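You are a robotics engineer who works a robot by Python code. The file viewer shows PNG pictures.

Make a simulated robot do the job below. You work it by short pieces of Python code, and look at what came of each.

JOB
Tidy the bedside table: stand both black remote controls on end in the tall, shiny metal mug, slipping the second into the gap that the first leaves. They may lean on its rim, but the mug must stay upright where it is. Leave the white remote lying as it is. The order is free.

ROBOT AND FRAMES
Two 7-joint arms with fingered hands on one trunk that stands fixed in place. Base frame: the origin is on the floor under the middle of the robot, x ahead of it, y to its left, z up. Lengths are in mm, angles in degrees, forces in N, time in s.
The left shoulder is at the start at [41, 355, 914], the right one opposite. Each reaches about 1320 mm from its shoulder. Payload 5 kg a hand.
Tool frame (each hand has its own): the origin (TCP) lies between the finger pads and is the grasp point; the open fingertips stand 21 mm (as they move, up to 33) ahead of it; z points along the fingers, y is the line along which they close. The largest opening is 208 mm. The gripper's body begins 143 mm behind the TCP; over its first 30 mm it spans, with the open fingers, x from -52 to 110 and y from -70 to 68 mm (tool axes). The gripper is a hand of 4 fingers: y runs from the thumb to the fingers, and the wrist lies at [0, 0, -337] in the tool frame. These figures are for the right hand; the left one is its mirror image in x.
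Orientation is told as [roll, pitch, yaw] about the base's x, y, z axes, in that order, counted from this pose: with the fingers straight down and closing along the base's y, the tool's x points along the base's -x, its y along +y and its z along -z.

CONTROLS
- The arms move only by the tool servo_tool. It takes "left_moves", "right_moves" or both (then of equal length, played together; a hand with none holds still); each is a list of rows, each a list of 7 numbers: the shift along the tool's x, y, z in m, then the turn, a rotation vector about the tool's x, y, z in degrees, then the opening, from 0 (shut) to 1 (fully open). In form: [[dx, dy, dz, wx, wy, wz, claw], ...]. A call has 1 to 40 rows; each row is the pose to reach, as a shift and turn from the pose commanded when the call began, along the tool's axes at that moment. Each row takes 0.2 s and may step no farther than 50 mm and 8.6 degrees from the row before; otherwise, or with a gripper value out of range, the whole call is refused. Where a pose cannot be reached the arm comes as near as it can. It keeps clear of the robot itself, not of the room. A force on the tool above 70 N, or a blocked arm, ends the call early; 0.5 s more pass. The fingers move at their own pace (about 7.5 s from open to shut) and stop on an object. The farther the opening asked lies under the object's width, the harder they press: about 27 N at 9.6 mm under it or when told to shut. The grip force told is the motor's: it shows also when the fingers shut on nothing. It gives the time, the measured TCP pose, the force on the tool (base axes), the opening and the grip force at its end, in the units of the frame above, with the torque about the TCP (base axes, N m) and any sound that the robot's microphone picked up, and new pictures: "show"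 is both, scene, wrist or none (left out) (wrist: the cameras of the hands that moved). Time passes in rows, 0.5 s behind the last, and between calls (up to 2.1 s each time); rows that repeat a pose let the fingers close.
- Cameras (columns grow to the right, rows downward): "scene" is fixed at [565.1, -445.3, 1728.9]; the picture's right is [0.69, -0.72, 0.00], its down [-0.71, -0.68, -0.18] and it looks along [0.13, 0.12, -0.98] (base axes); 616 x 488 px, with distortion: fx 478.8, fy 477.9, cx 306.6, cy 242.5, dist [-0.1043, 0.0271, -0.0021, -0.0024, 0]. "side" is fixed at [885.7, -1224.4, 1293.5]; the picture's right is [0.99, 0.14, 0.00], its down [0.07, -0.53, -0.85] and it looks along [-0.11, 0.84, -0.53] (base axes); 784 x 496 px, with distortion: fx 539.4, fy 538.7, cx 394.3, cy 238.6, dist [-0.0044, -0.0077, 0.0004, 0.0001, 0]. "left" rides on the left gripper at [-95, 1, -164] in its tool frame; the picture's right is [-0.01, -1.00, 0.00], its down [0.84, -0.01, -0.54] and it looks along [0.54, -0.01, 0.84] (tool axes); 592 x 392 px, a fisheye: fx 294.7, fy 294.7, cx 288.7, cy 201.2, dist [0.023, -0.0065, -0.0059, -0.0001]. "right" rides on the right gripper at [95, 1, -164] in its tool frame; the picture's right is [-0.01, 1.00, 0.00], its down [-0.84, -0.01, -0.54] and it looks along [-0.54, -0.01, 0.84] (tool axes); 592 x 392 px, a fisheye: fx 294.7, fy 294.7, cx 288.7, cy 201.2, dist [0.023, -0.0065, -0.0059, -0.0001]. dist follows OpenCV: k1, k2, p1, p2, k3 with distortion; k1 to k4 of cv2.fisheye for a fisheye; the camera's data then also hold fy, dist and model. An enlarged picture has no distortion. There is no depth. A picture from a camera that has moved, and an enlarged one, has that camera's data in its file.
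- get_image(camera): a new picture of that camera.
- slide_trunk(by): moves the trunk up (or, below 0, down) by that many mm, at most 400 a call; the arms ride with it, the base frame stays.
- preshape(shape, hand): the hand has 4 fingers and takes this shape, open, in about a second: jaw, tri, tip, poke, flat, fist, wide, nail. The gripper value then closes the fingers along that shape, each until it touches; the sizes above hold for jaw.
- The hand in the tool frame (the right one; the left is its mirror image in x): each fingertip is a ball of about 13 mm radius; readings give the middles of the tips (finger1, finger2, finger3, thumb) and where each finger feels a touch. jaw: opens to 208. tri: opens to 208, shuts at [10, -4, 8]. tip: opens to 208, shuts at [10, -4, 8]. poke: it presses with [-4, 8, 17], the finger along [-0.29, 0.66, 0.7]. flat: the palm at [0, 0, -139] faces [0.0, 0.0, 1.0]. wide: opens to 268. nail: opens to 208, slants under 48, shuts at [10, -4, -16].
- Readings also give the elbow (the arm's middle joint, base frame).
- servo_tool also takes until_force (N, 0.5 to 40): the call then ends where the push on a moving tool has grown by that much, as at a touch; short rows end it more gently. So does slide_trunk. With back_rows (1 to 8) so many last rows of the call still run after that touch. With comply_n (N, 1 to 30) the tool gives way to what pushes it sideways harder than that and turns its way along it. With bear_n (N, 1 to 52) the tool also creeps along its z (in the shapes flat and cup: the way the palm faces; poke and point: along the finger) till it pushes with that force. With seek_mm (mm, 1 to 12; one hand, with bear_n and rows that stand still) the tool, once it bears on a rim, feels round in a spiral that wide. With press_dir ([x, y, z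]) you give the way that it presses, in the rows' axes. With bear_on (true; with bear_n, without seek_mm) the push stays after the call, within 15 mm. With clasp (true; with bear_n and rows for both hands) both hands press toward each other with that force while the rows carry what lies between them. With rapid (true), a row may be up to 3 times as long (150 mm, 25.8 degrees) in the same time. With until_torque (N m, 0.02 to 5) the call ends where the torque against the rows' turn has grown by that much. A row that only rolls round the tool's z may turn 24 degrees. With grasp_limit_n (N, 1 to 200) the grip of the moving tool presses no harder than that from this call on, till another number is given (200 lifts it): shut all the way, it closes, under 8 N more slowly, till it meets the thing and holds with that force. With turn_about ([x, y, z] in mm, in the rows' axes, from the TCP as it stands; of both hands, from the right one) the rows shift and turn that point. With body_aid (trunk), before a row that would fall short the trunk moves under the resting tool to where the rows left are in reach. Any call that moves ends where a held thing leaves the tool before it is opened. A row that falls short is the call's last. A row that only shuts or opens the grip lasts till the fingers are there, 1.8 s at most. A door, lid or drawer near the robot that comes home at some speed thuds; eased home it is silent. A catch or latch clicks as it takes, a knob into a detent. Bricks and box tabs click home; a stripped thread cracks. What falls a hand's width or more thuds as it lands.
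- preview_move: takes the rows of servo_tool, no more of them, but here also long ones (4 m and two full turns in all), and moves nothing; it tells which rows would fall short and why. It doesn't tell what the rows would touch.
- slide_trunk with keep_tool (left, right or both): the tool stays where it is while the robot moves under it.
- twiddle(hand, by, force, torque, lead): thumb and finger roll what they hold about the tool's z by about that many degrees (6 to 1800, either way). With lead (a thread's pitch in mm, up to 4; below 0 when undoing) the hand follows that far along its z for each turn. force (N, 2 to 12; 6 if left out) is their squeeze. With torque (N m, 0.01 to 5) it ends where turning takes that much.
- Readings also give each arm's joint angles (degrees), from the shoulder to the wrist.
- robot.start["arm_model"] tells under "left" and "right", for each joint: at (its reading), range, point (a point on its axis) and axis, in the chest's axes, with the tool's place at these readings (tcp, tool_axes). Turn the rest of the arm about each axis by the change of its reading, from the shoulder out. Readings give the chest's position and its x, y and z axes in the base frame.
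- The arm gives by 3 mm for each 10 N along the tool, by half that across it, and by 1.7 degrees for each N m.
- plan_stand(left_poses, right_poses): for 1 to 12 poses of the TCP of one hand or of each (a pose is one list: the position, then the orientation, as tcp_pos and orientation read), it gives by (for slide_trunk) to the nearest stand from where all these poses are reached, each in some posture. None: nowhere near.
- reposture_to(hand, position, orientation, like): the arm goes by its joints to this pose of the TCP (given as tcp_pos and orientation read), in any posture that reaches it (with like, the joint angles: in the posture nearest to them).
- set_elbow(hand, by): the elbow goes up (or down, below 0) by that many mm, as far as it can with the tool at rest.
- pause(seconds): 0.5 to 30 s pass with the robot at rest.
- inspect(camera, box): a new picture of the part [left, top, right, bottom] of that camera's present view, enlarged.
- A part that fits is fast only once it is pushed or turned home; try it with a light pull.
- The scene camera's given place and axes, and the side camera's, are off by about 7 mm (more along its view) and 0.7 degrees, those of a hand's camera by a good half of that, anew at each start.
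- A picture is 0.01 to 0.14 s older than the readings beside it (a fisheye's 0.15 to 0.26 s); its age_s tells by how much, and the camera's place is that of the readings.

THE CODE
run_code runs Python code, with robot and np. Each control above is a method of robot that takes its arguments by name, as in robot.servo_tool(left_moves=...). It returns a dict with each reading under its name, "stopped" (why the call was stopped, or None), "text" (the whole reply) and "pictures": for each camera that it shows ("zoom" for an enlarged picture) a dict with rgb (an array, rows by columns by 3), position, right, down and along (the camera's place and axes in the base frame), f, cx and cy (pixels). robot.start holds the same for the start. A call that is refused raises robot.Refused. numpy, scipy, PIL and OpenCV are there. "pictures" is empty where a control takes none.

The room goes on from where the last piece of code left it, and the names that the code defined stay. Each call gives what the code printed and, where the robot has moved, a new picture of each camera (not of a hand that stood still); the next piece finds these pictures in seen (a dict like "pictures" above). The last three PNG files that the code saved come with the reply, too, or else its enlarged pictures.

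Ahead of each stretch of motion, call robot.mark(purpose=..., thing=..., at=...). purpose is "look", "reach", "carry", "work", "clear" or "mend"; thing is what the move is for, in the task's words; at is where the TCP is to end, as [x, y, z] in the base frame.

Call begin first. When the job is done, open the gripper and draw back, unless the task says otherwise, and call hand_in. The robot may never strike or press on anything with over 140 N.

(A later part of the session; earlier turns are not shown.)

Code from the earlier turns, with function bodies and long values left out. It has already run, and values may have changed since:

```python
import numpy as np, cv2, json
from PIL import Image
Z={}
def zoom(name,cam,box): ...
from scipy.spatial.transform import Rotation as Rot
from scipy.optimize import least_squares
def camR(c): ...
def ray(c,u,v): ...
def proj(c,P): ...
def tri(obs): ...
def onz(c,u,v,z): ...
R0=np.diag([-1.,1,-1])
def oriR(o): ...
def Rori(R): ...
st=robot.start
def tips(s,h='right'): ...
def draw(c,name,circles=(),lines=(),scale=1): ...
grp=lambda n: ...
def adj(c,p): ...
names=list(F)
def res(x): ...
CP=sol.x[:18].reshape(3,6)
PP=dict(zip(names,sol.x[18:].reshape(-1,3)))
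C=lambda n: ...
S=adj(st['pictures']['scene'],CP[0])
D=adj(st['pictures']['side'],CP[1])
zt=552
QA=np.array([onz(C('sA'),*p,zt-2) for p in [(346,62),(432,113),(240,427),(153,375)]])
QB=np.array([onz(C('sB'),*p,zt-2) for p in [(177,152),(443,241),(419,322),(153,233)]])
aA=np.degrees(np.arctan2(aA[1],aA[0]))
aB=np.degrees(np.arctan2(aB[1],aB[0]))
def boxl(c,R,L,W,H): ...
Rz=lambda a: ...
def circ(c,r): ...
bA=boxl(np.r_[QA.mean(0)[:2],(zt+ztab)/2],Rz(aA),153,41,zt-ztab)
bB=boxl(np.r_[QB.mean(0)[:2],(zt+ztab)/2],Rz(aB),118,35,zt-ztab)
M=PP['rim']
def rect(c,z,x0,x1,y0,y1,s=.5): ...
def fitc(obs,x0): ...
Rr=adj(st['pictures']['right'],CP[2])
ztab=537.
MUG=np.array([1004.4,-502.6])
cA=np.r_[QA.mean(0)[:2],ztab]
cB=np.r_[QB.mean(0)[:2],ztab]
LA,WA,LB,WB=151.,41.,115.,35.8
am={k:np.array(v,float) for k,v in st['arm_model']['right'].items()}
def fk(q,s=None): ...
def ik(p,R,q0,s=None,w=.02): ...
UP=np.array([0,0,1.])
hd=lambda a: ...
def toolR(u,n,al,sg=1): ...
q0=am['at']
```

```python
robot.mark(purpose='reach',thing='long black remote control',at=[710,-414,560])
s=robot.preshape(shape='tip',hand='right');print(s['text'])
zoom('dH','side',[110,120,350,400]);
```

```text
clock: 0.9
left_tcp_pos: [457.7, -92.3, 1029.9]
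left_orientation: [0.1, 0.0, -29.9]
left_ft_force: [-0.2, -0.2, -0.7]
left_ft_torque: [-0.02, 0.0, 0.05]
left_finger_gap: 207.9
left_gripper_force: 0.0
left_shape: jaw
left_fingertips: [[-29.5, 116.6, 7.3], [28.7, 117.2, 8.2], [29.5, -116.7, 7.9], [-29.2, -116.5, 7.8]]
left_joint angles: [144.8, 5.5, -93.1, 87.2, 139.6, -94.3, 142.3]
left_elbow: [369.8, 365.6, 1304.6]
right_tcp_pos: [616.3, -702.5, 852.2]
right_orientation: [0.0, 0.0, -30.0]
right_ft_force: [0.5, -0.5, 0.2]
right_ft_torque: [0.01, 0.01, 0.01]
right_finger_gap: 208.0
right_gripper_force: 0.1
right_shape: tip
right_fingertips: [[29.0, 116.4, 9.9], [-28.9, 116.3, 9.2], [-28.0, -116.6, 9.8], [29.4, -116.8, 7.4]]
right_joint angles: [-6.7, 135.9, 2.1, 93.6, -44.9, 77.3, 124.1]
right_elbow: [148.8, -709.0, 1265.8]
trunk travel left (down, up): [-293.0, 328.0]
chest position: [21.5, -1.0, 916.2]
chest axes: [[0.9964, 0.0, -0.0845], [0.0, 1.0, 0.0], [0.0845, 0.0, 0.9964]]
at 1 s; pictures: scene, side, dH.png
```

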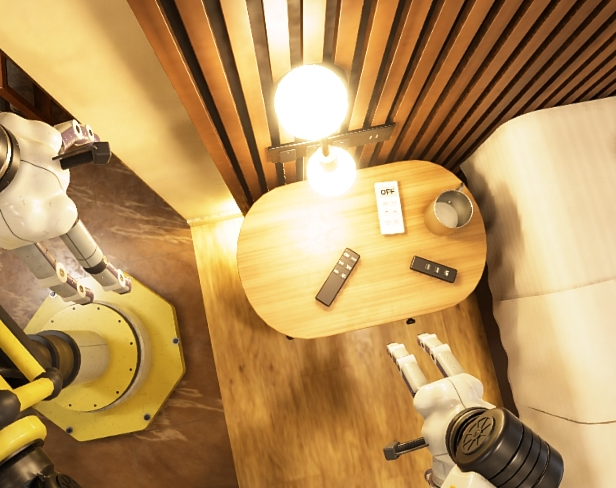

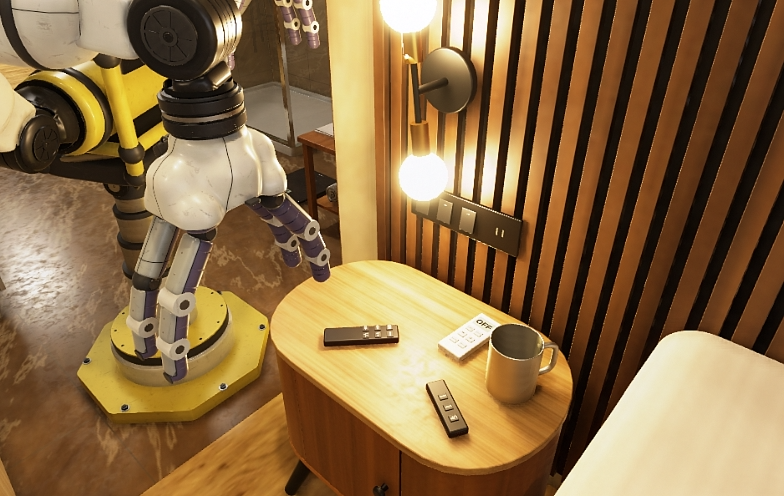

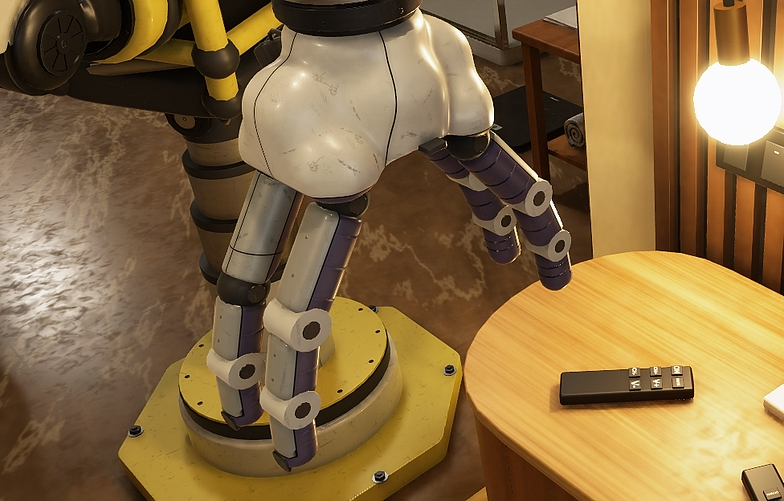

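```python
cur=s
cmd_p=np.array(s['right_tcp_pos'],float);cmd_R=oriR(s['right_orientation'])
def rows_for(poses,p0=None,R0_=None):
    p0=cmd_p if p0 is None else p0;Rb=cmd_R if R0_ is None else R0_
    return [[*map(float,Rb.T@(p-p0)/1000),*map(float,Rot.from_matrix(Rb.T@R).as_rotvec(degrees=True)),float(g)] for p,R,g in poses]
def HR(yaw,pitch):  # pitch about tool y: 0 = fingers down, 90 = horizontal with the camera on top
    return Rz(yaw)@Rot.from_euler('y',pitch,degrees=True).as_matrix()@R0
print(HR(200,80))
uA=hd(aA);uB=hd(aB+180)
pA=cA-uA*(LA/2-12+29)+UP*22;pB=cB-uB*(LB/2-9+29)+UP*22
for dz,bow in ((0,4.85),(-100,4.85),(-100,12),(-170,4.85),(-170,18)):
    b=np.radians(bow);sf={'chest axes':[[np.cos(b),0,-np.sin(b)],[0,1,0],[np.sin(b),0,np.cos(b)]],'chest position':[254*np.sin(b),-1,916+dz]}
    key=[(cmd_p+UP*dz,-30,0),(pA,aA,0),(pA+UP*150,aA+20,10),(np.array([800,-560,830.]),130,30),(np.r_[MUG,840],205,80),(np.r_[MUG,700],205,80),(np.r_[MUG-[50,30],780],205,80),(pB+UP*120,aB+180,0),(pB,aB+180,0)]
    q=am['at'].copy();print(dz,bow)
    for k0,k1 in zip(key,key[1:]):
        em=0
        for t in np.linspace(0,1,7):
            q,e=ik(k0[0]*(1-t)+k1[0]*t,HR(k0[1]*(1-t)+k1[1]*t,k0[2]*(1-t)+k1[2]*t),q,sf,w=.1);em=max(e,em)
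        print('  ',k1,np.round(q),round(em),fk(q,sf)[2][3].round())
PL=[[*map(float,p),*map(float,Rori(R))] for p,R in ((pA,HR(aA,0)),(np.r_[MUG,700],HR(205,80)),(pB,HR(aB+180,0)))]
print(robot.plan_stand(right_poses=PL)['text'])
print(robot.preview_move(right_moves=rows_for([(p,HR(y,t),.3) for p,y,t in key[1:]]))['text'])
```

```text
[[ 0.16  0.34  0.93]
 [ 0.06 -0.94  0.34]
 [ 0.98  0.   -0.17]]
0 4.85
   (array([ 619.98, -433.52,  559.  ]), np.float64(11.83676855906891), 0) [-35. 145.  18. 116. -60.  45. 120.] 0 [ 341. -642. 1214.]
   (array([ 619.98, -433.52,  709.  ]), np.float64(31.836768559068908), 10) [-30. 145.  27. 107. -50.  71.  95.] 0 [ 313. -635. 1246.]
   (array([ 800., -560.,  830.]), 130, 30) [-32. 138.  38. 100. -85.  76.   4.] 0 [ 301. -679. 1213.]
   (array([1004.4, -502.6,  840. ]), 205, 80) [ -64.  114.   61.   94. -159.    0.  -13.] 3 [ 269. -809.  983.]
   (array([1004.4, -502.6,  700. ]), 205, 80) [-64. 121.  41.  91. -79. -20. -89.] 6 [ 316. -781.  990.]
   (array([ 954.4, -532.6,  780. ]), 205, 80) [-53. 112.  40.  99. -85. -11. -86.] 0 [ 236. -821. 1002.]
   (array([ 924.94, -644.7 ,  679.  ]), np.float64(115.0963362236969), 0) [-64. 145.  49.  45. -58.  84. -23.] 1 [ 454. -627. 1048.]
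   (array([ 924.94, -644.7 ,  559.  ]), np.float64(115.0963362236969), 0) [-64. 145.  34.  54. -48.  67. -23.] 15 [ 453. -632. 1041.]
-100 4.85
   (array([ 619.98, -433.52,  559.  ]), np.float64(11.83676855906891), 0) [-27. 143.  20. 115. -54.  55. 116.] 0 [ 288. -652. 1151.]
   (array([ 619.98, -433.52,  709.  ]), np.float64(31.836768559068908), 10) [-25. 145.  30. 103. -46.  81.  92.] 0 [ 279. -633. 1172.]
   (array([ 800., -560.,  830.]), 130, 30) [-30. 138.  45.  94. -82.  84.  -3.] 0 [ 288. -676. 1127.]
   (array([1004.4, -502.6,  840. ]), 205, 80) [ -42.  120.   40.   94. -130.   -3.  -31.] 0 [ 261. -787.  980.]
   (array([1004.4, -502.6,  700. ]), 205, 80) [-62. 116.  52.  94. -83.  -7. -88.] 4 [ 280. -802.  892.]
   (array([ 954.4, -532.6,  780. ]), 205, 80) [-60. 107.  62. 100. -79.   5. -94.] 0 [ 211. -834.  875.]
   (array([ 924.94, -644.7 ,  679.  ]), np.float64(115.0963362236969), 0) [-64. 145.  65.  39. -70.  95. -24.] 2 [ 454. -621.  957.]
   (array([ 924.94, -644.7 ,  559.  ]), np.float64(115.0963362236969), 0) [-64. 145.  46.  46. -56.  81. -24.] 2 [ 454. -627.  946.]
-100 12
   (array([ 619.98, -433.52,  559.  ]), np.float64(11.83676855906891), 0) [-16. 142.  18. 119. -55.  54. 118.] 0 [ 297. -661. 1155.]
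   (array([ 619.98, -433.52,  709.  ]), np.float64(31.836768559068908), 10) [-14. 144.  28. 107. -45.  80.  93.] 0 [ 286. -640. 1179.]
   (array([ 800., -560.,  830.]), 130, 30) [-18. 138.  41.  99. -80.  83.  -1.] 0 [ 292. -681. 1140.]
   (array([1004.4, -502.6,  840. ]), 205, 80) [ -32.  117.   38.   98. -132.   -1.  -31.] 0 [ 265. -801.  973.]
   (array([1004.4, -502.6,  700. ]), 205, 80) [ -64.  110.   67.   99. -162.    2.  -14.] 5 [ 276. -824.  848.]
   (array([ 954.4, -532.6,  780. ]), 205, 80) [ -33.  107.   39.  104. -157.   -0.  -13.] 5 [ 217. -836.  914.]
   (array([ 924.94, -644.7 ,  679.  ]), np.float64(115.0963362236969), 0) [-46. 145.  41.  49. -52.  87. -23.] 0 [ 453. -629. 1017.]
   (array([ 924.94, -644.7 ,  559.  ]), np.float64(115.0963362236969), 0) [-51. 143.  40.  55. -53.  78. -21.] 0 [ 460. -647.  975.]
-170 4.85
   (array([ 619.98, -433.52,  559.  ]), np.float64(11.83676855906891), 0) [-21. 143.  21. 113. -49.  61. 113.] 0 [ 256. -653. 1101.]
   (array([ 619.98, -433.52,  709.  ]), np.float64(31.836768559068908), 10) [-22. 145.  33.  99. -44.  88.  91.] 0 [ 264. -632. 1113.]
   (array([ 800., -560.,  830.]), 130, 30) [-30. 139.  51.  88. -82.  91.  -7.] 0 [ 289. -670. 1062.]
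   (array([1004.4, -502.6,  840. ]), 205, 80) [-57. 115.  70.  92. -79.  15. -90.] 1 [ 263. -805.  847.]
   (array([1004.4, -502.6,  700. ]), 205, 80) [-63. 114.  63.  94. -87.   2. -85.] 0 [ 266. -810.  817.]
   (array([ 954.4, -532.6,  780. ]), 205, 80) [-59. 107.  68.  99. -79.  13. -93.] 0 [ 210. -834.  813.]
   (array([ 924.94, -644.7 ,  679.  ]), np.float64(115.0963362236969), 0) [-64. 145.  78.  37. -80. 102. -24.] 11 [ 453. -619.  895.]
   (array([ 924.94, -644.7 ,  559.  ]), np.float64(115.0963362236969), 0) [-64. 145.  57.  42. -63.  90. -23.] 11 [ 454. -625.  882.]
-170 18
   (array([ 619.98, -433.52,  559.  ]), np.float64(11.83676855906891), 0) [ -2. 141.  18. 121. -50.  61. 116.] 0 [ 269. -668. 1107.]
   (array([ 619.98, -433.52,  709.  ]), np.float64(31.836768559068908), 10) [ -2. 144.  29. 106. -41.  86.  92.] 0 [ 271. -639. 1129.]
   (array([ 800., -560.,  830.]), 130, 30) [ -8. 138.  43.  96. -77.  89.  -5.] 0 [ 293. -680. 1083.]
   (array([1004.4, -502.6,  840. ]), 205, 80) [-30. 111.  55. 100. -84.  13. -81.] 1 [ 268. -821.  866.]
   (array([1004.4, -502.6,  700. ]), 205, 80) [ -50.  107.   65.  103. -116.    6.  -59.] 0 [ 273. -833.  794.]
   (array([ 954.4, -532.6,  780. ]), 205, 80) [-37. 102.  61. 106. -88.  14. -84.] 0 [ 217. -849.  802.]
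   (array([ 924.94, -644.7 ,  679.  ]), np.float64(115.0963362236969), 0) [-43. 139.  66.  50. -70. 100. -18.] 0 [ 463. -664.  922.]
   (array([ 924.94, -644.7 ,  559.  ]), np.float64(115.0963362236969), 0) [-49. 135.  64.  59. -72.  91. -15.] 0 [ 456. -694.  876.]
by: -200.0
right hand would fall short: row 4, 5, 7, 8 (row 4: joint 1, 2, 6 at its end (1 is at the shoulder); short by 165.0 mm and 219.0 degrees; another posture of the arm reaches the last pose; with body_aid the robot looks for a place from which the rows are in reach)
right fingertips at the last pose, as now bent (base frame): [[833.0, -720.0, 549.0], [808.0, -667.0, 549.0], [1018.0, -569.0, 549.0], [1044.0, -621.0, 550.0]]
at 1 s; pictures: scene, side
```

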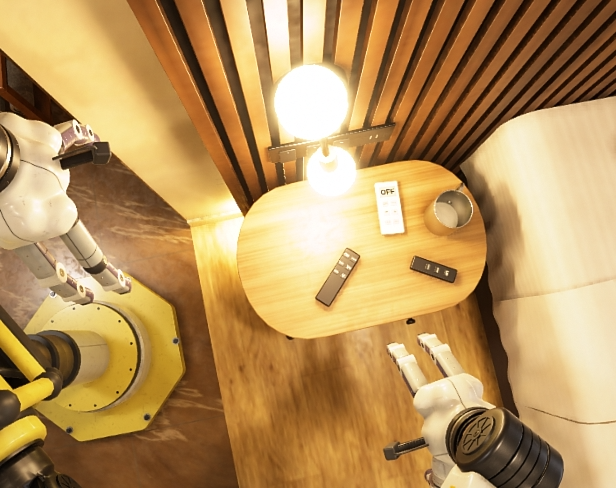

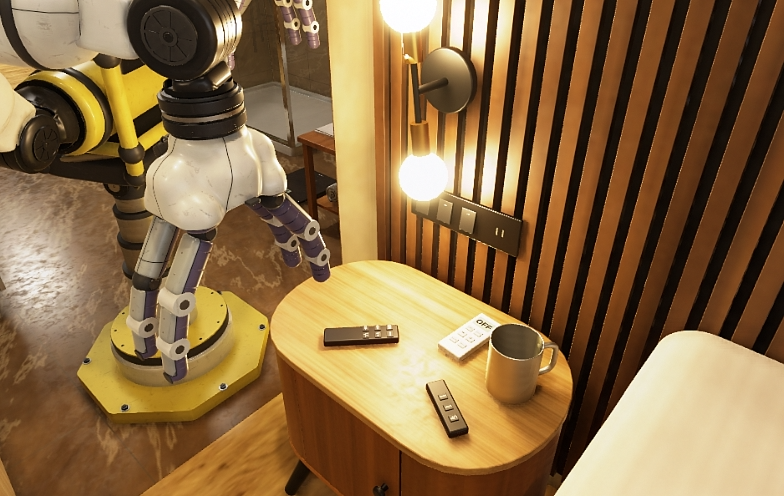

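```python
robot.mark(purpose='reach',thing='long black remote control',at=[616,-702,652])
s=robot.slide_trunk(by=-200);print(s['text']);cur=s
```

```text
clock: 2.0
left_tcp_pos: [461.1, -91.5, 1013.5]
left_orientation: [-0.1, -0.4, -29.9]
left_ft_force: [0.6, 0.1, -0.3]
left_ft_torque: [0.0, -0.04, 0.0]
left_finger_gap: 207.9
left_gripper_force: 0.2
left_shape: jaw
left_fingertips: [[-29.5, 116.6, 7.3], [28.7, 117.2, 8.2], [29.5, -116.7, 7.9], [-29.2, -116.5, 7.8]]
left_joint angles: [141.8, 5.9, -88.4, 87.9, 135.7, -96.6, 145.7]
left_elbow: [398.2, 371.8, 1268.4]
right_tcp_pos: [618.0, -702.5, 831.7]
right_orientation: [0.0, 0.0, -30.0]
right_ft_force: [0.3, -0.1, 0.5]
right_ft_torque: [-0.01, -0.02, -0.01]
right_finger_gap: 208.0
right_gripper_force: 0.1
right_shape: tip
right_fingertips: [[29.0, 116.4, 9.9], [-28.9, 116.3, 9.2], [-28.0, -116.6, 9.8], [29.4, -116.8, 7.4]]
right_joint angles: [-5.8, 137.5, 0.0, 93.9, -43.1, 75.7, 122.7]
right_elbow: [155.4, -702.4, 1256.9]
the left forearm leant on something, up to 33 N
trunk travel left (down, up): [-278.0, 343.0]
chest position: [24.5, -0.1, 899.9]
chest axes: [[0.9953, -0.0003, -0.0966], [0.0002, 1.0, -0.0006], [0.0966, 0.0006, 0.9953]]
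stops so far: 1
stopped: the arm was blocked (no touch is felt); the commanded pose is now the measured one
at 2 s; pictures: scene, right, left, side
```

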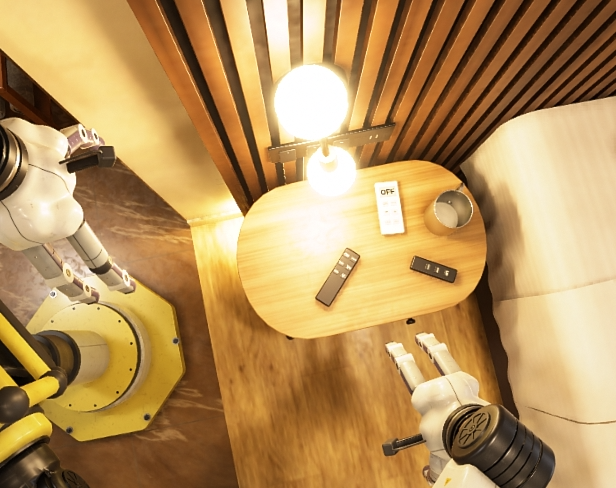

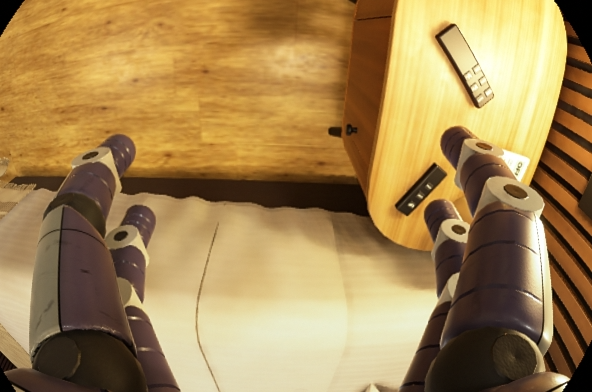

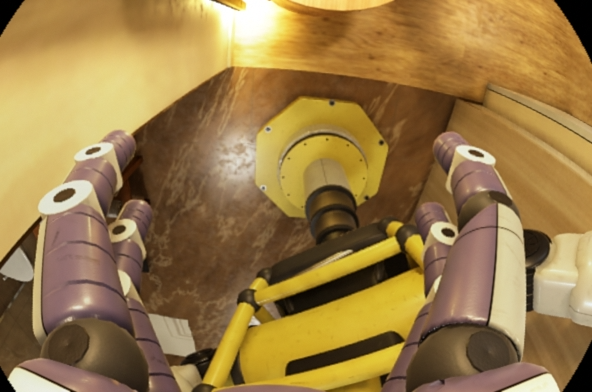

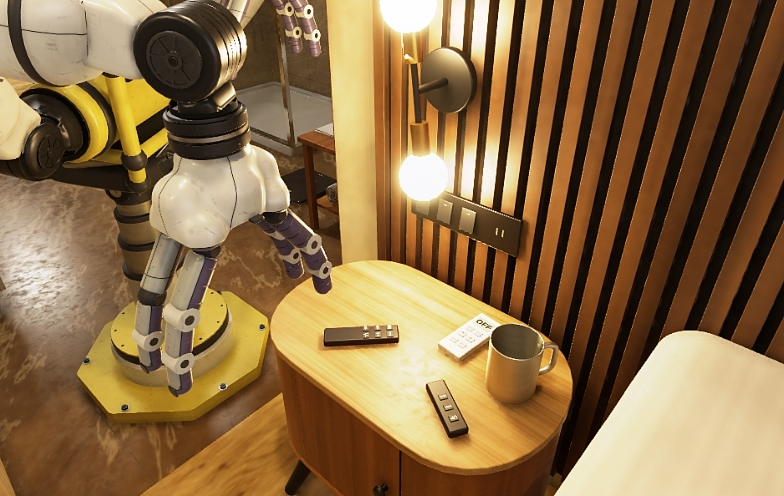

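```python
Lc=st['pictures']['left']
print('corner',tri([(S,(190,222)),(Lc,(231,64))]),onz(S,190,222,0),onz(Lc,231,64,0))
def vline(c,p,q):
    o,d1=ray(c,*p);_,d2=ray(c,*q);return o[:2],d1[:2]/np.linalg.norm(d1[:2]),d2[:2]/np.linalg.norm(d2[:2])
a=vline(S,(0,50),(150,186));b=vline(D,(327,0),(342,255));print(a,b)
t=np.linalg.solve(np.c_[a[1],-b[1]],b[0]-a[0]);print(a[0]+t[0]*a[1])
amL={k:np.array(v,float) for k,v in st['arm_model']['left'].items()}
def fkL(q,s):
    global am
    k=am;am=amL
    try:return fk(q,s)
    finally:am=k
print(fkL(st['left_joint angles'],st)[2]);print(fkL(cur['left_joint angles'],cur)[2])
g=robot.get_image(camera='left');print(g['text'])
Image.fromarray(cv2.resize(g['pictures']['left']['rgb'],None,fx=2,fy=2,interpolation=cv2.INTER_CUBIC)).save('L2.png')
zoom('dT','side',[0,0,400,260]);zoom('sT','scene',[0,0,280,488]);
```

```text
corner (array([547.47,  88.8 , 137.41]), [1.4, 1.4]) [544.5  134.69   0.  ] [549.8  118.59   0.  ]
(array([ 565.06, -445.59]), array([-0.05,  1.  ]), array([-0.04,  1.  ])) (array([  886.5 , -1223.25]), array([-0.25,  0.97]), array([-0.25,  0.97]))
[538.12 132.04]
[[  41.43  267.6   914.51]
 [  41.43  354.3   914.51]
 [ 139.37  368.95 1031.02]
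 [ 371.69  366.22 1304.28]
 [ 415.48  222.79 1343.83]
 [ 458.34  -93.23 1368.01]
 [ 458.36  -93.24 1313.01]]
[[  44.46  268.49  897.81]
 [  44.48  355.19  897.75]
 [ 149.65  370.95 1007.62]
 [ 396.92  370.79 1267.46]
 [ 433.82  226.91 1312.09]
 [ 458.03  -89.67 1350.59]
 [ 458.41  -89.92 1295.59]]
taken
at 2 s; pictures: L2.png, dT.png, sT.png
```

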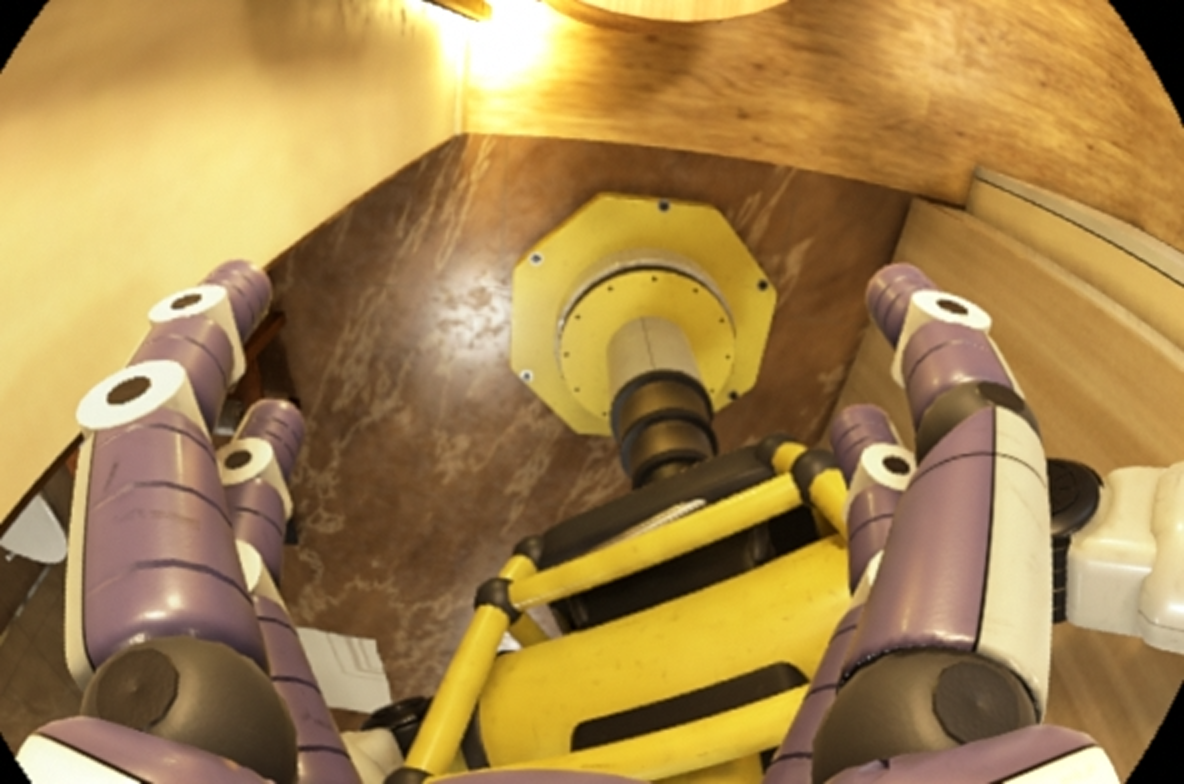

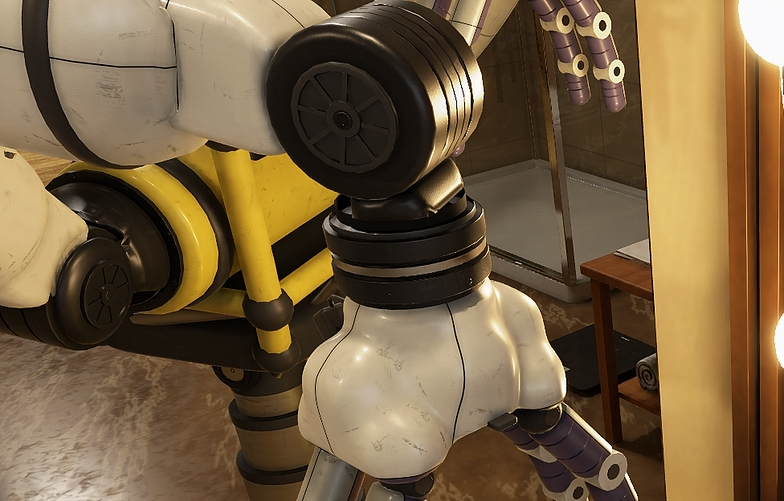

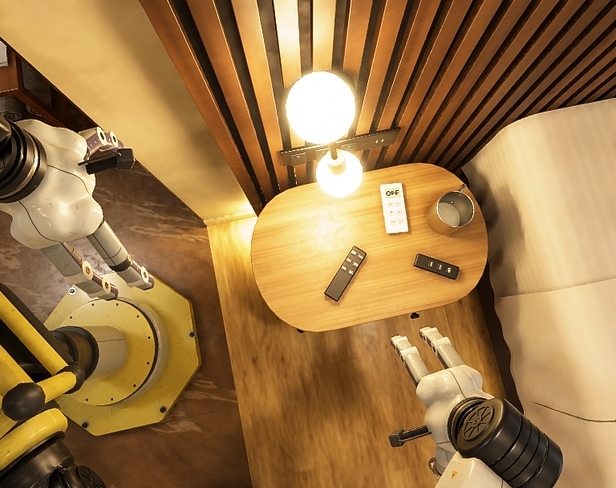

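```python
Lc2=g['pictures']['left']
for p in [(456,98),(482,103),(487,84),(414,210)]: print(p,onz(Lc2,*p,0))
K=np.array([538.,132]);e1=hd(-30)[:2];e2=hd(60)[:2]
def dw(P):
    d=P[...,:2]-K;return np.hypot(np.minimum(d@e1,0),np.minimum(d@e2,0))
def swivel(sh,w,l1=511,l2=472):
    d=np.linalg.norm(w-sh);a=(w-sh)/d;x=(l1*l1-l2*l2+d*d)/2/d;r=np.sqrt(l1*l1-x*x)
    b=UP-a*a[2];b/=np.linalg.norm(b);c=np.cross(b,a)
    return [sh+a*x+r*(b*np.cos(t)+c*np.sin(t)) for t in np.radians(np.arange(0,181,20))]
for w in [(458,-90),(340,-60),(300,-40),(300,20),(320,60),(280,60)]:
    for sh,wz in ((np.array([44,355,898.]),1351),(np.array([72,355,770.]),1225)):
        W=np.r_[w,wz];print(w,[int(dw(np.linspace(E,W,30)).min()) for E in swivel(sh,W)])
print(np.array(swivel(np.array([44,355,898.]),np.array([458,-90,1351.]))))
pL=np.array(cur['left_tcp_pos']);RL=oriR(cur['left_orientation'])
for tgt in ([300,20,1013],[300,20,1060],[320,60,1040]):
    r=robot.preview_move(left_moves=rows_for([(pL+(np.array(tgt)-pL)*t,RL,1) for t in np.linspace(.125,1,8)],pL,RL));print(r)
```

```text
(456, 98) [   5.92 -678.67    0.  ]
(482, 103) [ -70.65 -807.2     0.  ]
(487, 84) [   6.06 -859.71    0.  ]
(414, 210) [-461.77 -312.17    0.  ]
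(458, -90) [209, 179, 144, 107, 75, 48, 32, 31, 102, 210]
(458, -90) [205, 173, 134, 96, 61, 32, 13, 8, 99, 209]
(340, -60) [272, 252, 219, 178, 136, 96, 54, 47, 154, 275]
(340, -60) [270, 247, 209, 165, 120, 77, 27, 42, 158, 275]
(300, -40) [293, 278, 246, 204, 158, 107, 53, 57, 172, 293]
(300, -40) [292, 273, 237, 191, 141, 77, 25, 58, 179, 293]
(300, 20) [263, 262, 248, 220, 184, 136, 69, 33, 127, 257]
(300, 20) [263, 260, 242, 211, 170, 104, 39, 12, 136, 259]
(320, 60) [229, 229, 227, 214, 190, 159, 91, 42, 76, 208]
(320, 60) [229, 229, 226, 208, 180, 134, 59, 14, 82, 213]
(280, 60) [267, 267, 264, 245, 213, 154, 80, 37, 112, 246]
(280, 60) [267, 267, 261, 236, 200, 120, 48, 10, 124, 252]
[[ 137.61  254.38 1390.17]
 [ 223.53  318.94 1375.06]
 [ 314.44  359.22 1331.55]
 [ 399.35  370.36 1264.89]
 [ 468.04  351.02 1183.12]
 [ 512.22  303.54 1096.1 ]
 [ 526.55  233.63 1014.33]
 [ 509.32  149.74  947.67]
 [ 462.59   61.98  904.16]
 [ 392.01  -19.07  889.05]]
{'stopped': None, 'text': "left hand would fall short: row 8 (row 8: the arm would meet the robot's body; short by 6.0 mm and 0.0 degrees; the last pose is in reach with the trunk moved by 50.0 mm; with body_aid the robot looks for a place from which the rows are in reach)\nleft fingertips at the last pose, as now bent (base frame): [[382.0, 107.0, 1005.0], [332.0, 136.0, 1004.0], [216.0, -67.0, 1004.0], [266.0, -96.0, 1005.0]]", 'left hand would fall short': "row 8 (row 8: the arm would meet the robot's body; short by 6.0 mm and 0.0 degrees; the last pose is in reach with the trunk moved by 50.0 mm; with body_aid the robot looks for a place from which the rows are in reach)", 'left fingertips at the last pose, as now bent (base frame)': [[382.0, 107.0, 1005.0], [332.0, 136.0, 1004.0], [216.0, -67.0, 1004.0], [266.0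, -96.0, 1005.0]], 'pictures': {}}
{'stopped': None, 'text': 'every row is in reach\nleft fingertips at the last pose, as now bent (base frame): [[382.0, 107.0, 1052.0], [332.0, 136.0, 1051.0], [216.0, -67.0, 1051.0], [266.0, -96.0, 1052.0]]', 'every row is in reach': '', 'left fingertips at the last pose, as now bent (base frame)': [[382.0, 107.0, 1052.0], [332.0, 136.0, 1051.0], [216.0, -67.0, 1051.0], [266.0, -96.0, 1052.0]], 'pictures': {}}
{'stopped': None, 'text': 'every row is in reach\nleft fingertips at the last pose, as now bent (base frame): [[402.0, 147.0, 1032.0], [352.0, 176.0, 1031.0], [235.0, -27.0, 1031.0], [286.0, -56.0, 1032.0]]', 'every row is in reach': '', 'left fingertips at the last pose, as now bent (base frame)': [[402.0, 147.0, 1032.0], [352.0, 176.0, 1031.0], [235.0, -27.0, 1031.0], [286.0, -56.0, 1032.0]], 'pictures': {}}
at 2 s; pictures: scene, side
```

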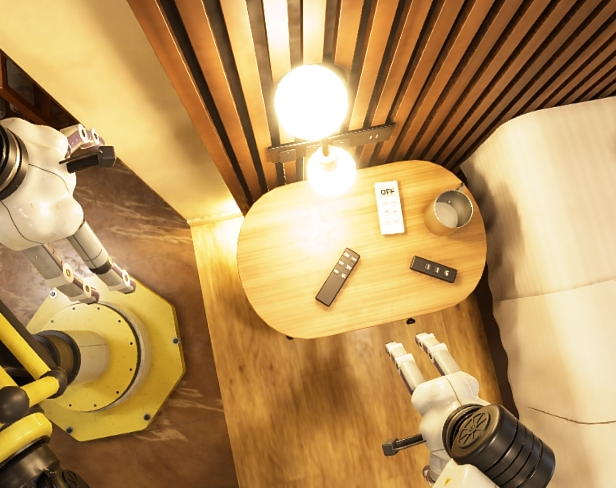

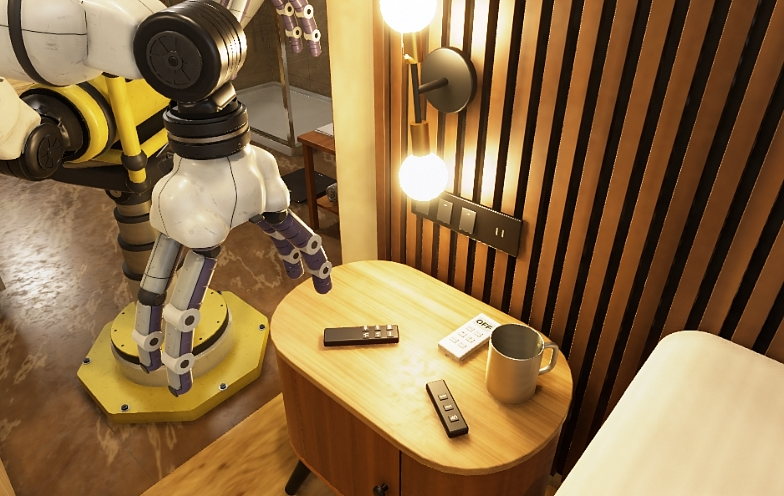

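```python
tgt=np.array([320,30,1090.])
ts=np.array([.13,.3,.48,.66,.82,.94,1])
ps=[(pL+(tgt-pL)*np.array([t,t**1.6,t]),RL,1) for t in ts]
rw=rows_for(ps,pL,RL);pv=robot.preview_move(left_moves=rw);print(pv['text'])
if 'every row is in reach' in pv['text']:
    robot.mark(purpose='mend',thing='left arm, away from the door jamb',at=tgt.tolist())
    cur=robot.servo_tool(left_moves=rw);print(cur['text'])
    J=fkL(cur['left_joint angles'],cur)[2];print(dw(np.linspace(J[3],J[5],30)).min())
```

```text
every row is in reach
left fingertips at the last pose, as now bent (base frame): [[402.0, 117.0, 1082.0], [352.0, 146.0, 1081.0], [236.0, -57.0, 1081.0], [286.0, -86.0, 1082.0]]
clock: 3.9
left_tcp_pos: [320.9, 30.2, 1087.6]
left_orientation: [-0.1, -0.8, -29.8]
left_ft_force: [0.2, 0.8, 0.0]
left_ft_torque: [0.02, 0.08, 0.01]
left_finger_gap: 207.9
left_gripper_force: 0.1
left_shape: jaw
left_fingertips: [[-29.5, 116.6, 7.3], [28.7, 117.2, 8.2], [29.5, -116.7, 7.9], [-29.2, -116.5, 7.8]]
left_joint angles: [149.7, 19.3, -79.8, 102.1, 146.7, -101.0, 154.1]
left_elbow: [327.3, 490.3, 1300.3]
right_tcp_pos: [618.4, -703.0, 830.7]
right_orientation: [0.0, 0.0, -30.0]
right_ft_force: [-0.8, -0.1, 0.6]
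right_ft_torque: [-0.05, 0.01, -0.01]
right_finger_gap: 208.0
right_gripper_force: 0.0
right_shape: tip
right_fingertips: [[29.0, 116.4, 9.9], [-28.9, 116.3, 9.2], [-28.0, -116.6, 9.8], [29.4, -116.8, 7.4]]
right_joint angles: [-5.8, 137.5, -0.1, 94.1, -43.1, 75.6, 122.8]
right_elbow: [156.5, -700.1, 1260.7]
left joints allow a turn about the tool's z of: [90.0, -30.0]
the left forearm leant on something, up to 12 N
trunk travel left (down, up): [-278.0, 343.0]
chest position: [25.0, -0.6, 900.2]
chest axes: [[0.9953, 0.0, -0.097], [0.0, 1.0, 0.0], [0.097, 0.0, 0.9953]]
stops so far: 1
219.21791060553434
at 4 s; pictures: scene, left, side
```

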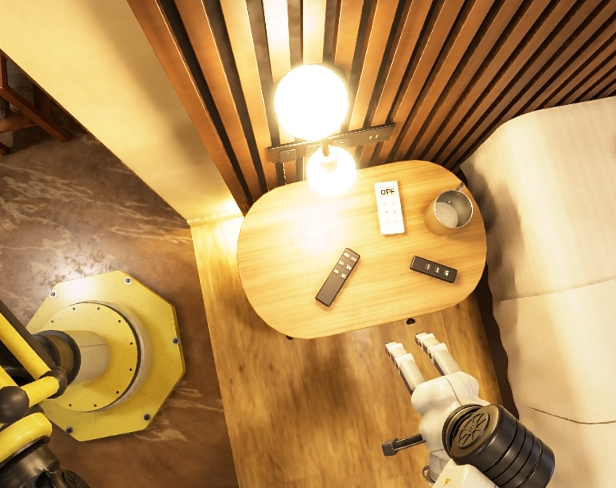

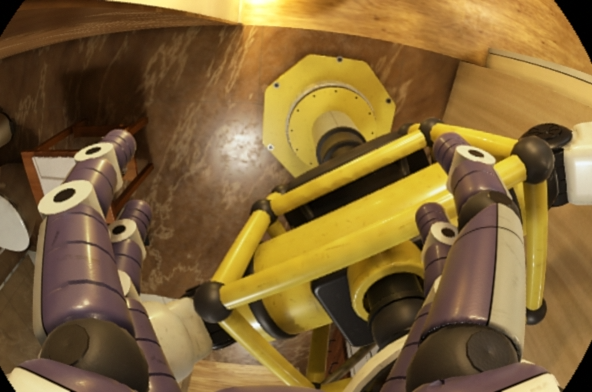

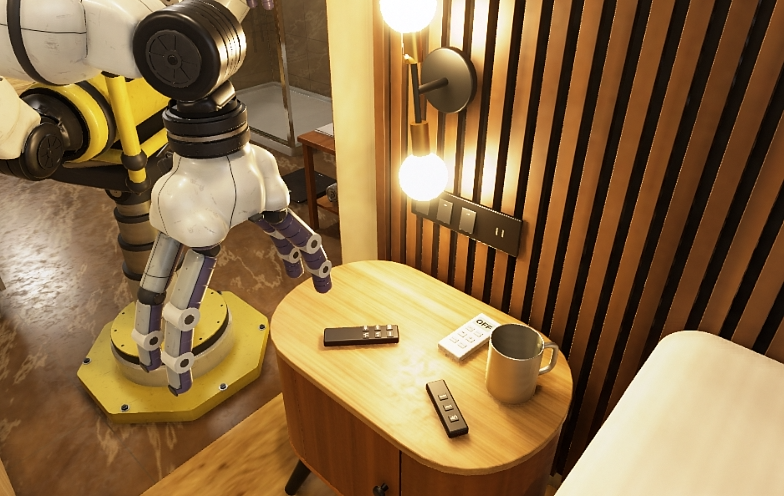

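```python
cur=robot.pause(seconds=.5);print([l for l in cur['text'].split('\n') if 'leant' in l or 'stop' in l])
def chest(dz):
    b=np.radians(4.85-.046*dz);return {'chest axes':[[np.cos(b),0,-np.sin(b)],[0,1,0],[np.sin(b),0,np.cos(b)]],'chest position':[254*np.sin(b),-1,916+dz]}
def best(p,R,q0,sf):
    lo,hi=am['range'].T
    def f(q):
        a,B,_=fk(q,sf);return np.r_[a-p,300*Rot.from_matrix(B@R.T).as_rotvec(),.5*np.exp(-(q-lo)/12),.5*np.exp(-(hi-q)/12),.002*(q-q0)]
    r=least_squares(f,q0,max_nfev=200);return r.x,min((r.x-lo).min(),(hi-r.x).min()),fk(r.x,sf)[2][3]
for dz in (-16,-100,-150,-200):
    print(dz)
    for nm,p,R,q in (('A',pA,HR(aA,0),[-20,140,20,118,-55,54,118]),('B',pB,HR(aB+180,0),[-55,140,45,55,-55,80,-20]),('Bup',pB+[-20,0,100],HR(aB+180,0),[-55,140,45,55,-55,80,-20]),
        ('m185',np.r_[MUG,700],HR(185,80),[-50,125,40,105,-70,-30,-70]),('m205',np.r_[MUG,700],HR(205,80),[-50,125,40,100,-50,-15,-100]),('m225',np.r_[MUG,700],HR(225,80),[-50,125,40,90,-100,20,-70])):
        q,m,E=best(p,R,np.array(q,float),chest(dz));print('  ',nm,q.round(),round(m),E.round())
```

```text
['stops so far: 1']
-16
   A [-44. 129.  37. 116. -75.  64. 128.] 18 [ 320. -738. 1097.]
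   B [-66. 146.  38.  48. -49.  73. -25.] 0 [ 468. -620. 1010.]
   Bup [-60. 142.  45.  52. -57.  81. -21.] 5 [ 436. -648. 1050.]
   m185 [ -52.  132.   26.  103.  -22.  -42. -127.] 14 [ 363. -722. 1059.]
   m205 [-52. 129.  22.  93. -75. -30. -83.] 14 [ 344. -742. 1048.]
   m225 [ -58.  134.   19.   73. -116.  -48.  -43.] 8 [ 384. -715. 1030.]
-100
   A [-33. 126.  41. 118. -70.  72. 128.] 21 [ 299. -753. 1029.]
   B [-58. 142.  49.  52. -60.  81. -20.] 5 [ 456. -651.  949.]
   Bup [-53. 139.  56.  53. -64.  90. -19.] 8 [ 434. -664.  979.]
   m185 [ -40.  128.   27.  108.  -13.  -37. -138.] 19 [ 332. -746. 1003.]
   m205 [-42. 121.  30.  97. -76. -17. -87.] 24 [ 301. -783.  961.]
   m225 [ -46.  128.   25.   79. -130.  -41.  -33.] 19 [ 347. -751.  968.]
-150
   A [-27. 126.  43. 118. -66.  76. 127.] 21 [ 290. -756.  993.]
   B [-54. 140.  55.  53. -64.  87. -19.] 7 [ 454. -662.  908.]
   Bup [-50. 139.  60.  52. -67.  95. -18.] 8 [ 437. -666.  939.]
   m185 [ -31.  128.   25.  109.   -7.  -35. -141.] 19 [ 317. -746.  982.]
   m205 [-39. 116.  38.  99. -74.  -8. -92.] 27 [ 281. -803.  895.]
   m225 [ -67.  114.   74.   81.   -5.   32. -174.] -2 [ 305. -809.  798.]
-200
   A [-20. 125.  44. 117. -63.  80. 126.] 22 [ 281. -756.  958.]
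   B [-51. 139.  60.  53. -68.  92. -18.] 8 [ 455. -668.  867.]
   Bup [-45. 140.  63.  50. -68. 100. -19.] 7 [ 442. -662.  904.]
   m185 [ -21.  129.   22.  111.   -2.  -33. -143.] 18 [ 303. -741.  963.]
   m205 [ -33.  114.   40.  100.  -58.   -2. -107.] 33 [ 271. -811.  848.]
   m225 [ -60.  113.   73.   82.  -10.   32. -166.] 6 [ 304. -813.  765.]
at 4 s; pictures: scene, side
```

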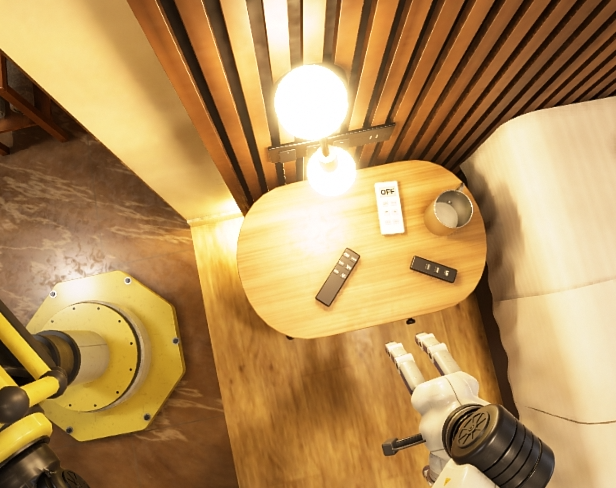

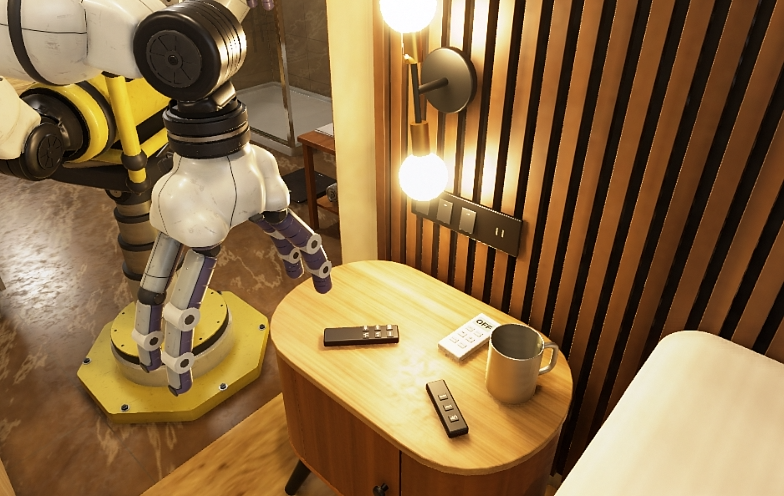

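```python
robot.mark(purpose='reach',thing='long black remote control',at=[618,-703,731])
cur=robot.slide_trunk(by=-100);print(cur['text'])
J=fkL(cur['left_joint angles'],cur)[2];print(dw(np.linspace(J[3],J[5],30)).min())
```

```text
clock: 6.2
left_tcp_pos: [346.6, 29.1, 970.4]
left_orientation: [-1.8, 3.0, -29.9]
left_ft_force: [0.1, -0.8, 0.3]
left_ft_torque: [0.05, 0.0, 0.0]
left_finger_gap: 207.9
left_gripper_force: 0.0
left_shape: jaw
left_fingertips: [[-29.5, 116.6, 7.3], [28.7, 117.2, 8.2], [29.5, -116.7, 7.9], [-29.2, -116.5, 7.8]]
left_joint angles: [146.8, 17.4, -72.7, 101.9, 144.3, -104.7, 159.9]
left_elbow: [412.8, 474.3, 1155.9]
right_tcp_pos: [619.3, -703.3, 733.1]
right_orientation: [0.3, 0.0, -29.9]
right_ft_force: [0.7, 0.0, -0.3]
right_ft_torque: [0.02, 0.01, -0.02]
right_finger_gap: 208.0
right_gripper_force: 0.1
right_shape: tip
right_fingertips: [[29.0, 116.4, 9.9], [-28.9, 116.3, 9.2], [-28.0, -116.6, 9.8], [29.4, -116.8, 7.4]]
right_joint angles: [3.1, 145.6, -10.1, 97.3, -33.7, 69.8, 115.5]
right_elbow: [168.8, -650.5, 1205.2]
trunk travel left (down, up): [-178.0, 443.0]
chest position: [50.5, 0.4, 799.0]
chest axes: [[0.9797, 0.0, -0.2006], [0.0001, 1.0, 0.0001], [0.2006, -0.0001, 0.9797]]
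stops so far: 1
the left hand was carried 27.0 mm aside
159.9359901100588
at 6 s; pictures: scene, right, left, side
```

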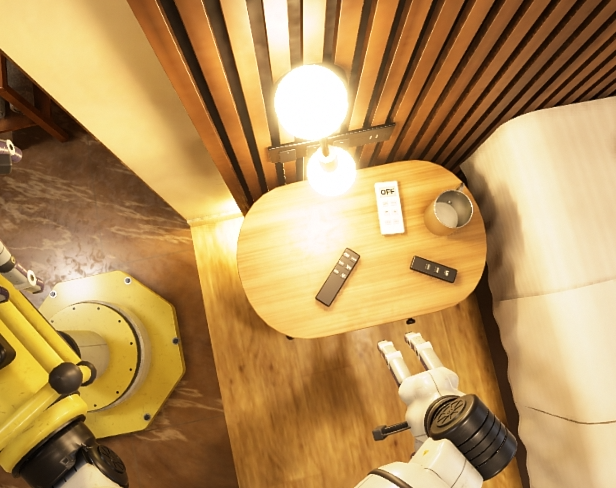

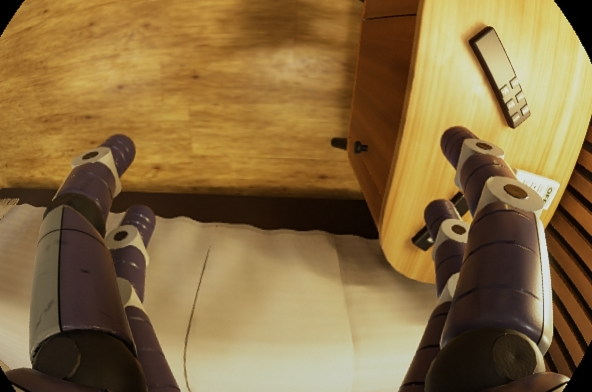

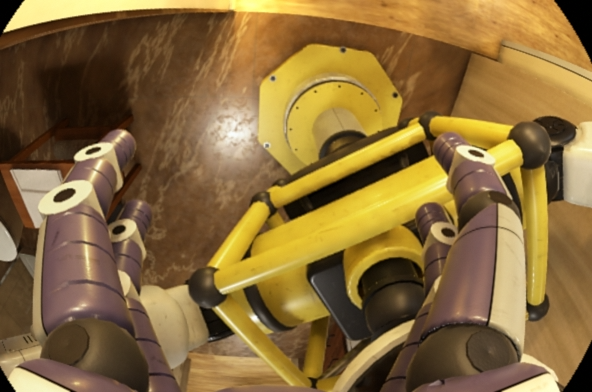

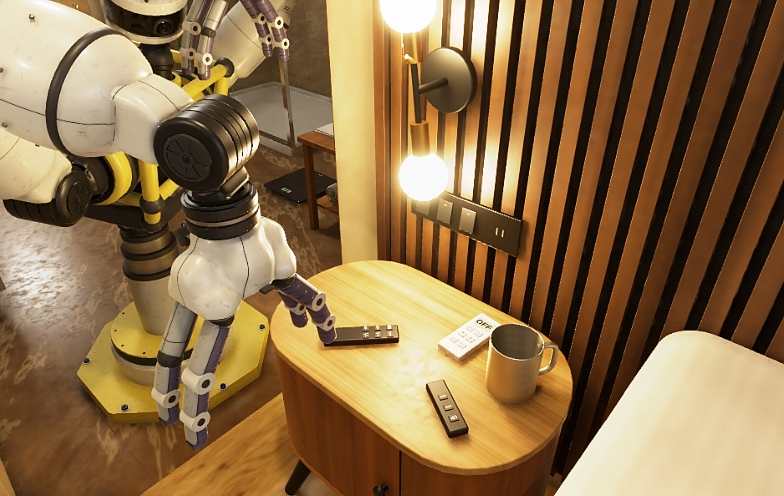

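```python
from scipy.interpolate import PchipInterpolator
KEYS=('clock','right_tcp','right_ori','right_ft','right_fing','right_grip','right_joint','right_elbow','chest pos')
def show(s):
    print('\n'.join(l for l in s['text'].split('\n') if not (l.startswith('left_') or l.startswith('chest axes') or l.startswith('trunk'))))
    J=fkL(s['left_joint angles'],s)[2];print('left clearance',round(dw(np.linspace(J[3],J[5],30)).min()))
def sync():
    global cmd_p,cmd_R
    cmd_p=np.array(cur['right_tcp_pos'],float);cmd_R=oriR(cur['right_orientation'])
def go(poses,**kw):
    global cur,cmd_p,cmd_R
    cur=robot.servo_tool(right_moves=rows_for(poses),**kw)
    if cur['stopped'] or 'bear_n' in kw or 'comply_n' in kw: sync()
    else: cmd_p,cmd_R=np.array(poses[-1][0],float),poses[-1][1]
    show(cur);return cur
ease=lambda t:.5-.5*np.cos(np.pi*t)
def line(p,R,g,n,e=ease):
    rv=Rot.from_matrix(cmd_R.T@R).as_rotvec()
    return [(cmd_p+(p-cmd_p)*e(t),cmd_R@Rot.from_rotvec(rv*e(t)).as_matrix(),g) for t in np.arange(1,n+1)/n]
sync()
G=lambda mm:mm/208
p1=pA+UP*55
ps=line(p1,HR(aA,0),G(60),24)
pv=robot.preview_move(right_moves=rows_for(ps));print(pv['text'])
if 'every row is in reach' in pv['text']:
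    robot.mark(purpose='reach',thing='long black remote control',at=pA.tolist())
    go(ps)
```

```text
every row is in reach
right fingertips at the last pose, as now bent (base frame): [[567.0, -326.0, 602.0], [623.0, -314.0, 601.0], [671.0, -541.0, 602.0], [614.0, -554.0, 604.0]]
clock: 11.5
right_tcp_pos: [619.3, -434.4, 611.7]
right_orientation: [-0.2, 0.2, 11.7]
right_ft_force: [0.0, 0.1, 0.4]
right_ft_torque: [0.02, -0.03, 0.01]
right_finger_gap: 59.3
right_gripper_force: 0.0
right_shape: tip
right_fingertips: [[28.8, 41.5, 8.2], [-28.7, 43.0, 8.3], [-29.3, -42.1, 8.1], [28.7, -43.6, 9.8]]
right_joint angles: [-16.0, 134.4, 28.4, 117.1, -57.2, 68.1, 120.5]
right_elbow: [271.0, -705.1, 1109.4]
right joints allow a turn about the tool's z of: [60.0, -300.0]
chest position: [50.6, 0.5, 799.0]
stops so far: 1
left clearance 159
at 11 s; pictures: scene, right, side
```

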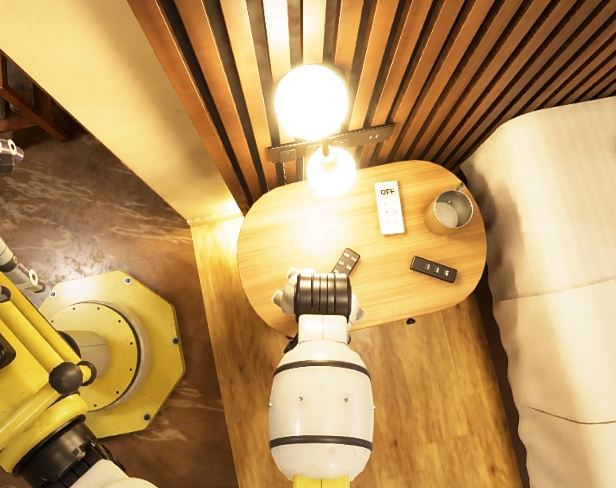

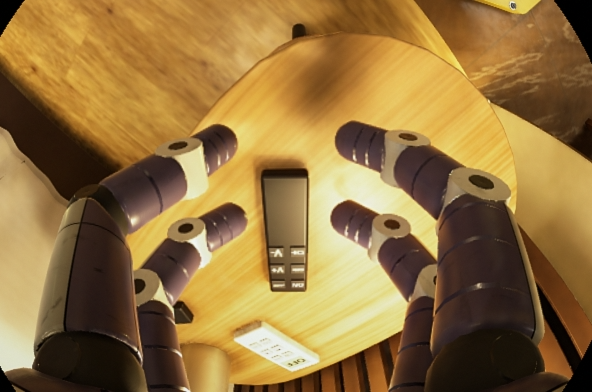

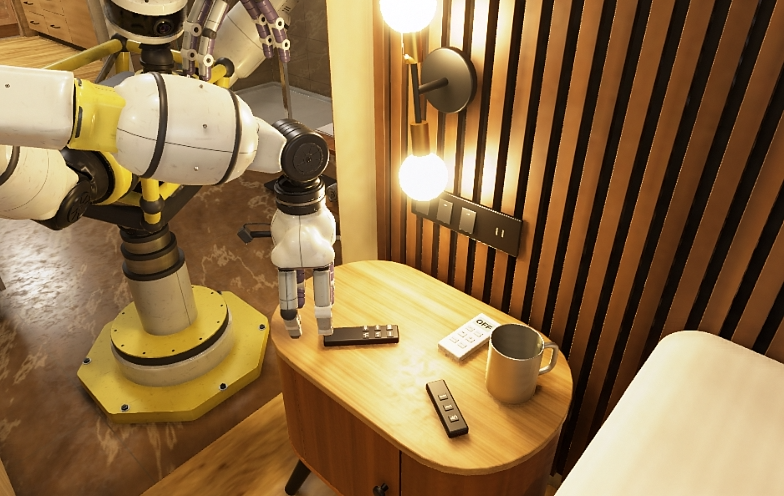

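```python
W1=seen['right'];sW1=cur
zoom('r1','right',[215,150,355,310])
zoom('dH','side',[230,220,420,360])
draw(C('dH'),'dH',[(P,13) for P in tips(cur)])
bA=boxl(cA+UP*7.5,Rz(aA),LA,WA,15)
draw(W1,'o1',lines=bA+[circ(P,13) for P in tips(cur)],scale=2)
print(proj(Z['r1'],[PP[k] for k in names[:6]]),proj(Z['r1'],bA[0]),proj(Z['r1'],bA[1]))
```

```text
[[354.06 473.8 ]
 [285.3  474.52]
 [354.83 416.72]
 [283.58 417.35]
 [355.49 354.3 ]
 [280.09 355.15]] [[383.6  503.22]
 [255.4  504.18]
 [227.68  80.86]
 [397.51  78.74]
 [383.6  503.22]] [[381.07 467.19]
 [257.59 468.17]
 [231.89  54.11]
 [393.53  52.05]
 [381.07 467.19]]
at 11 s; pictures: r1.png, dH.png, o1.png
```

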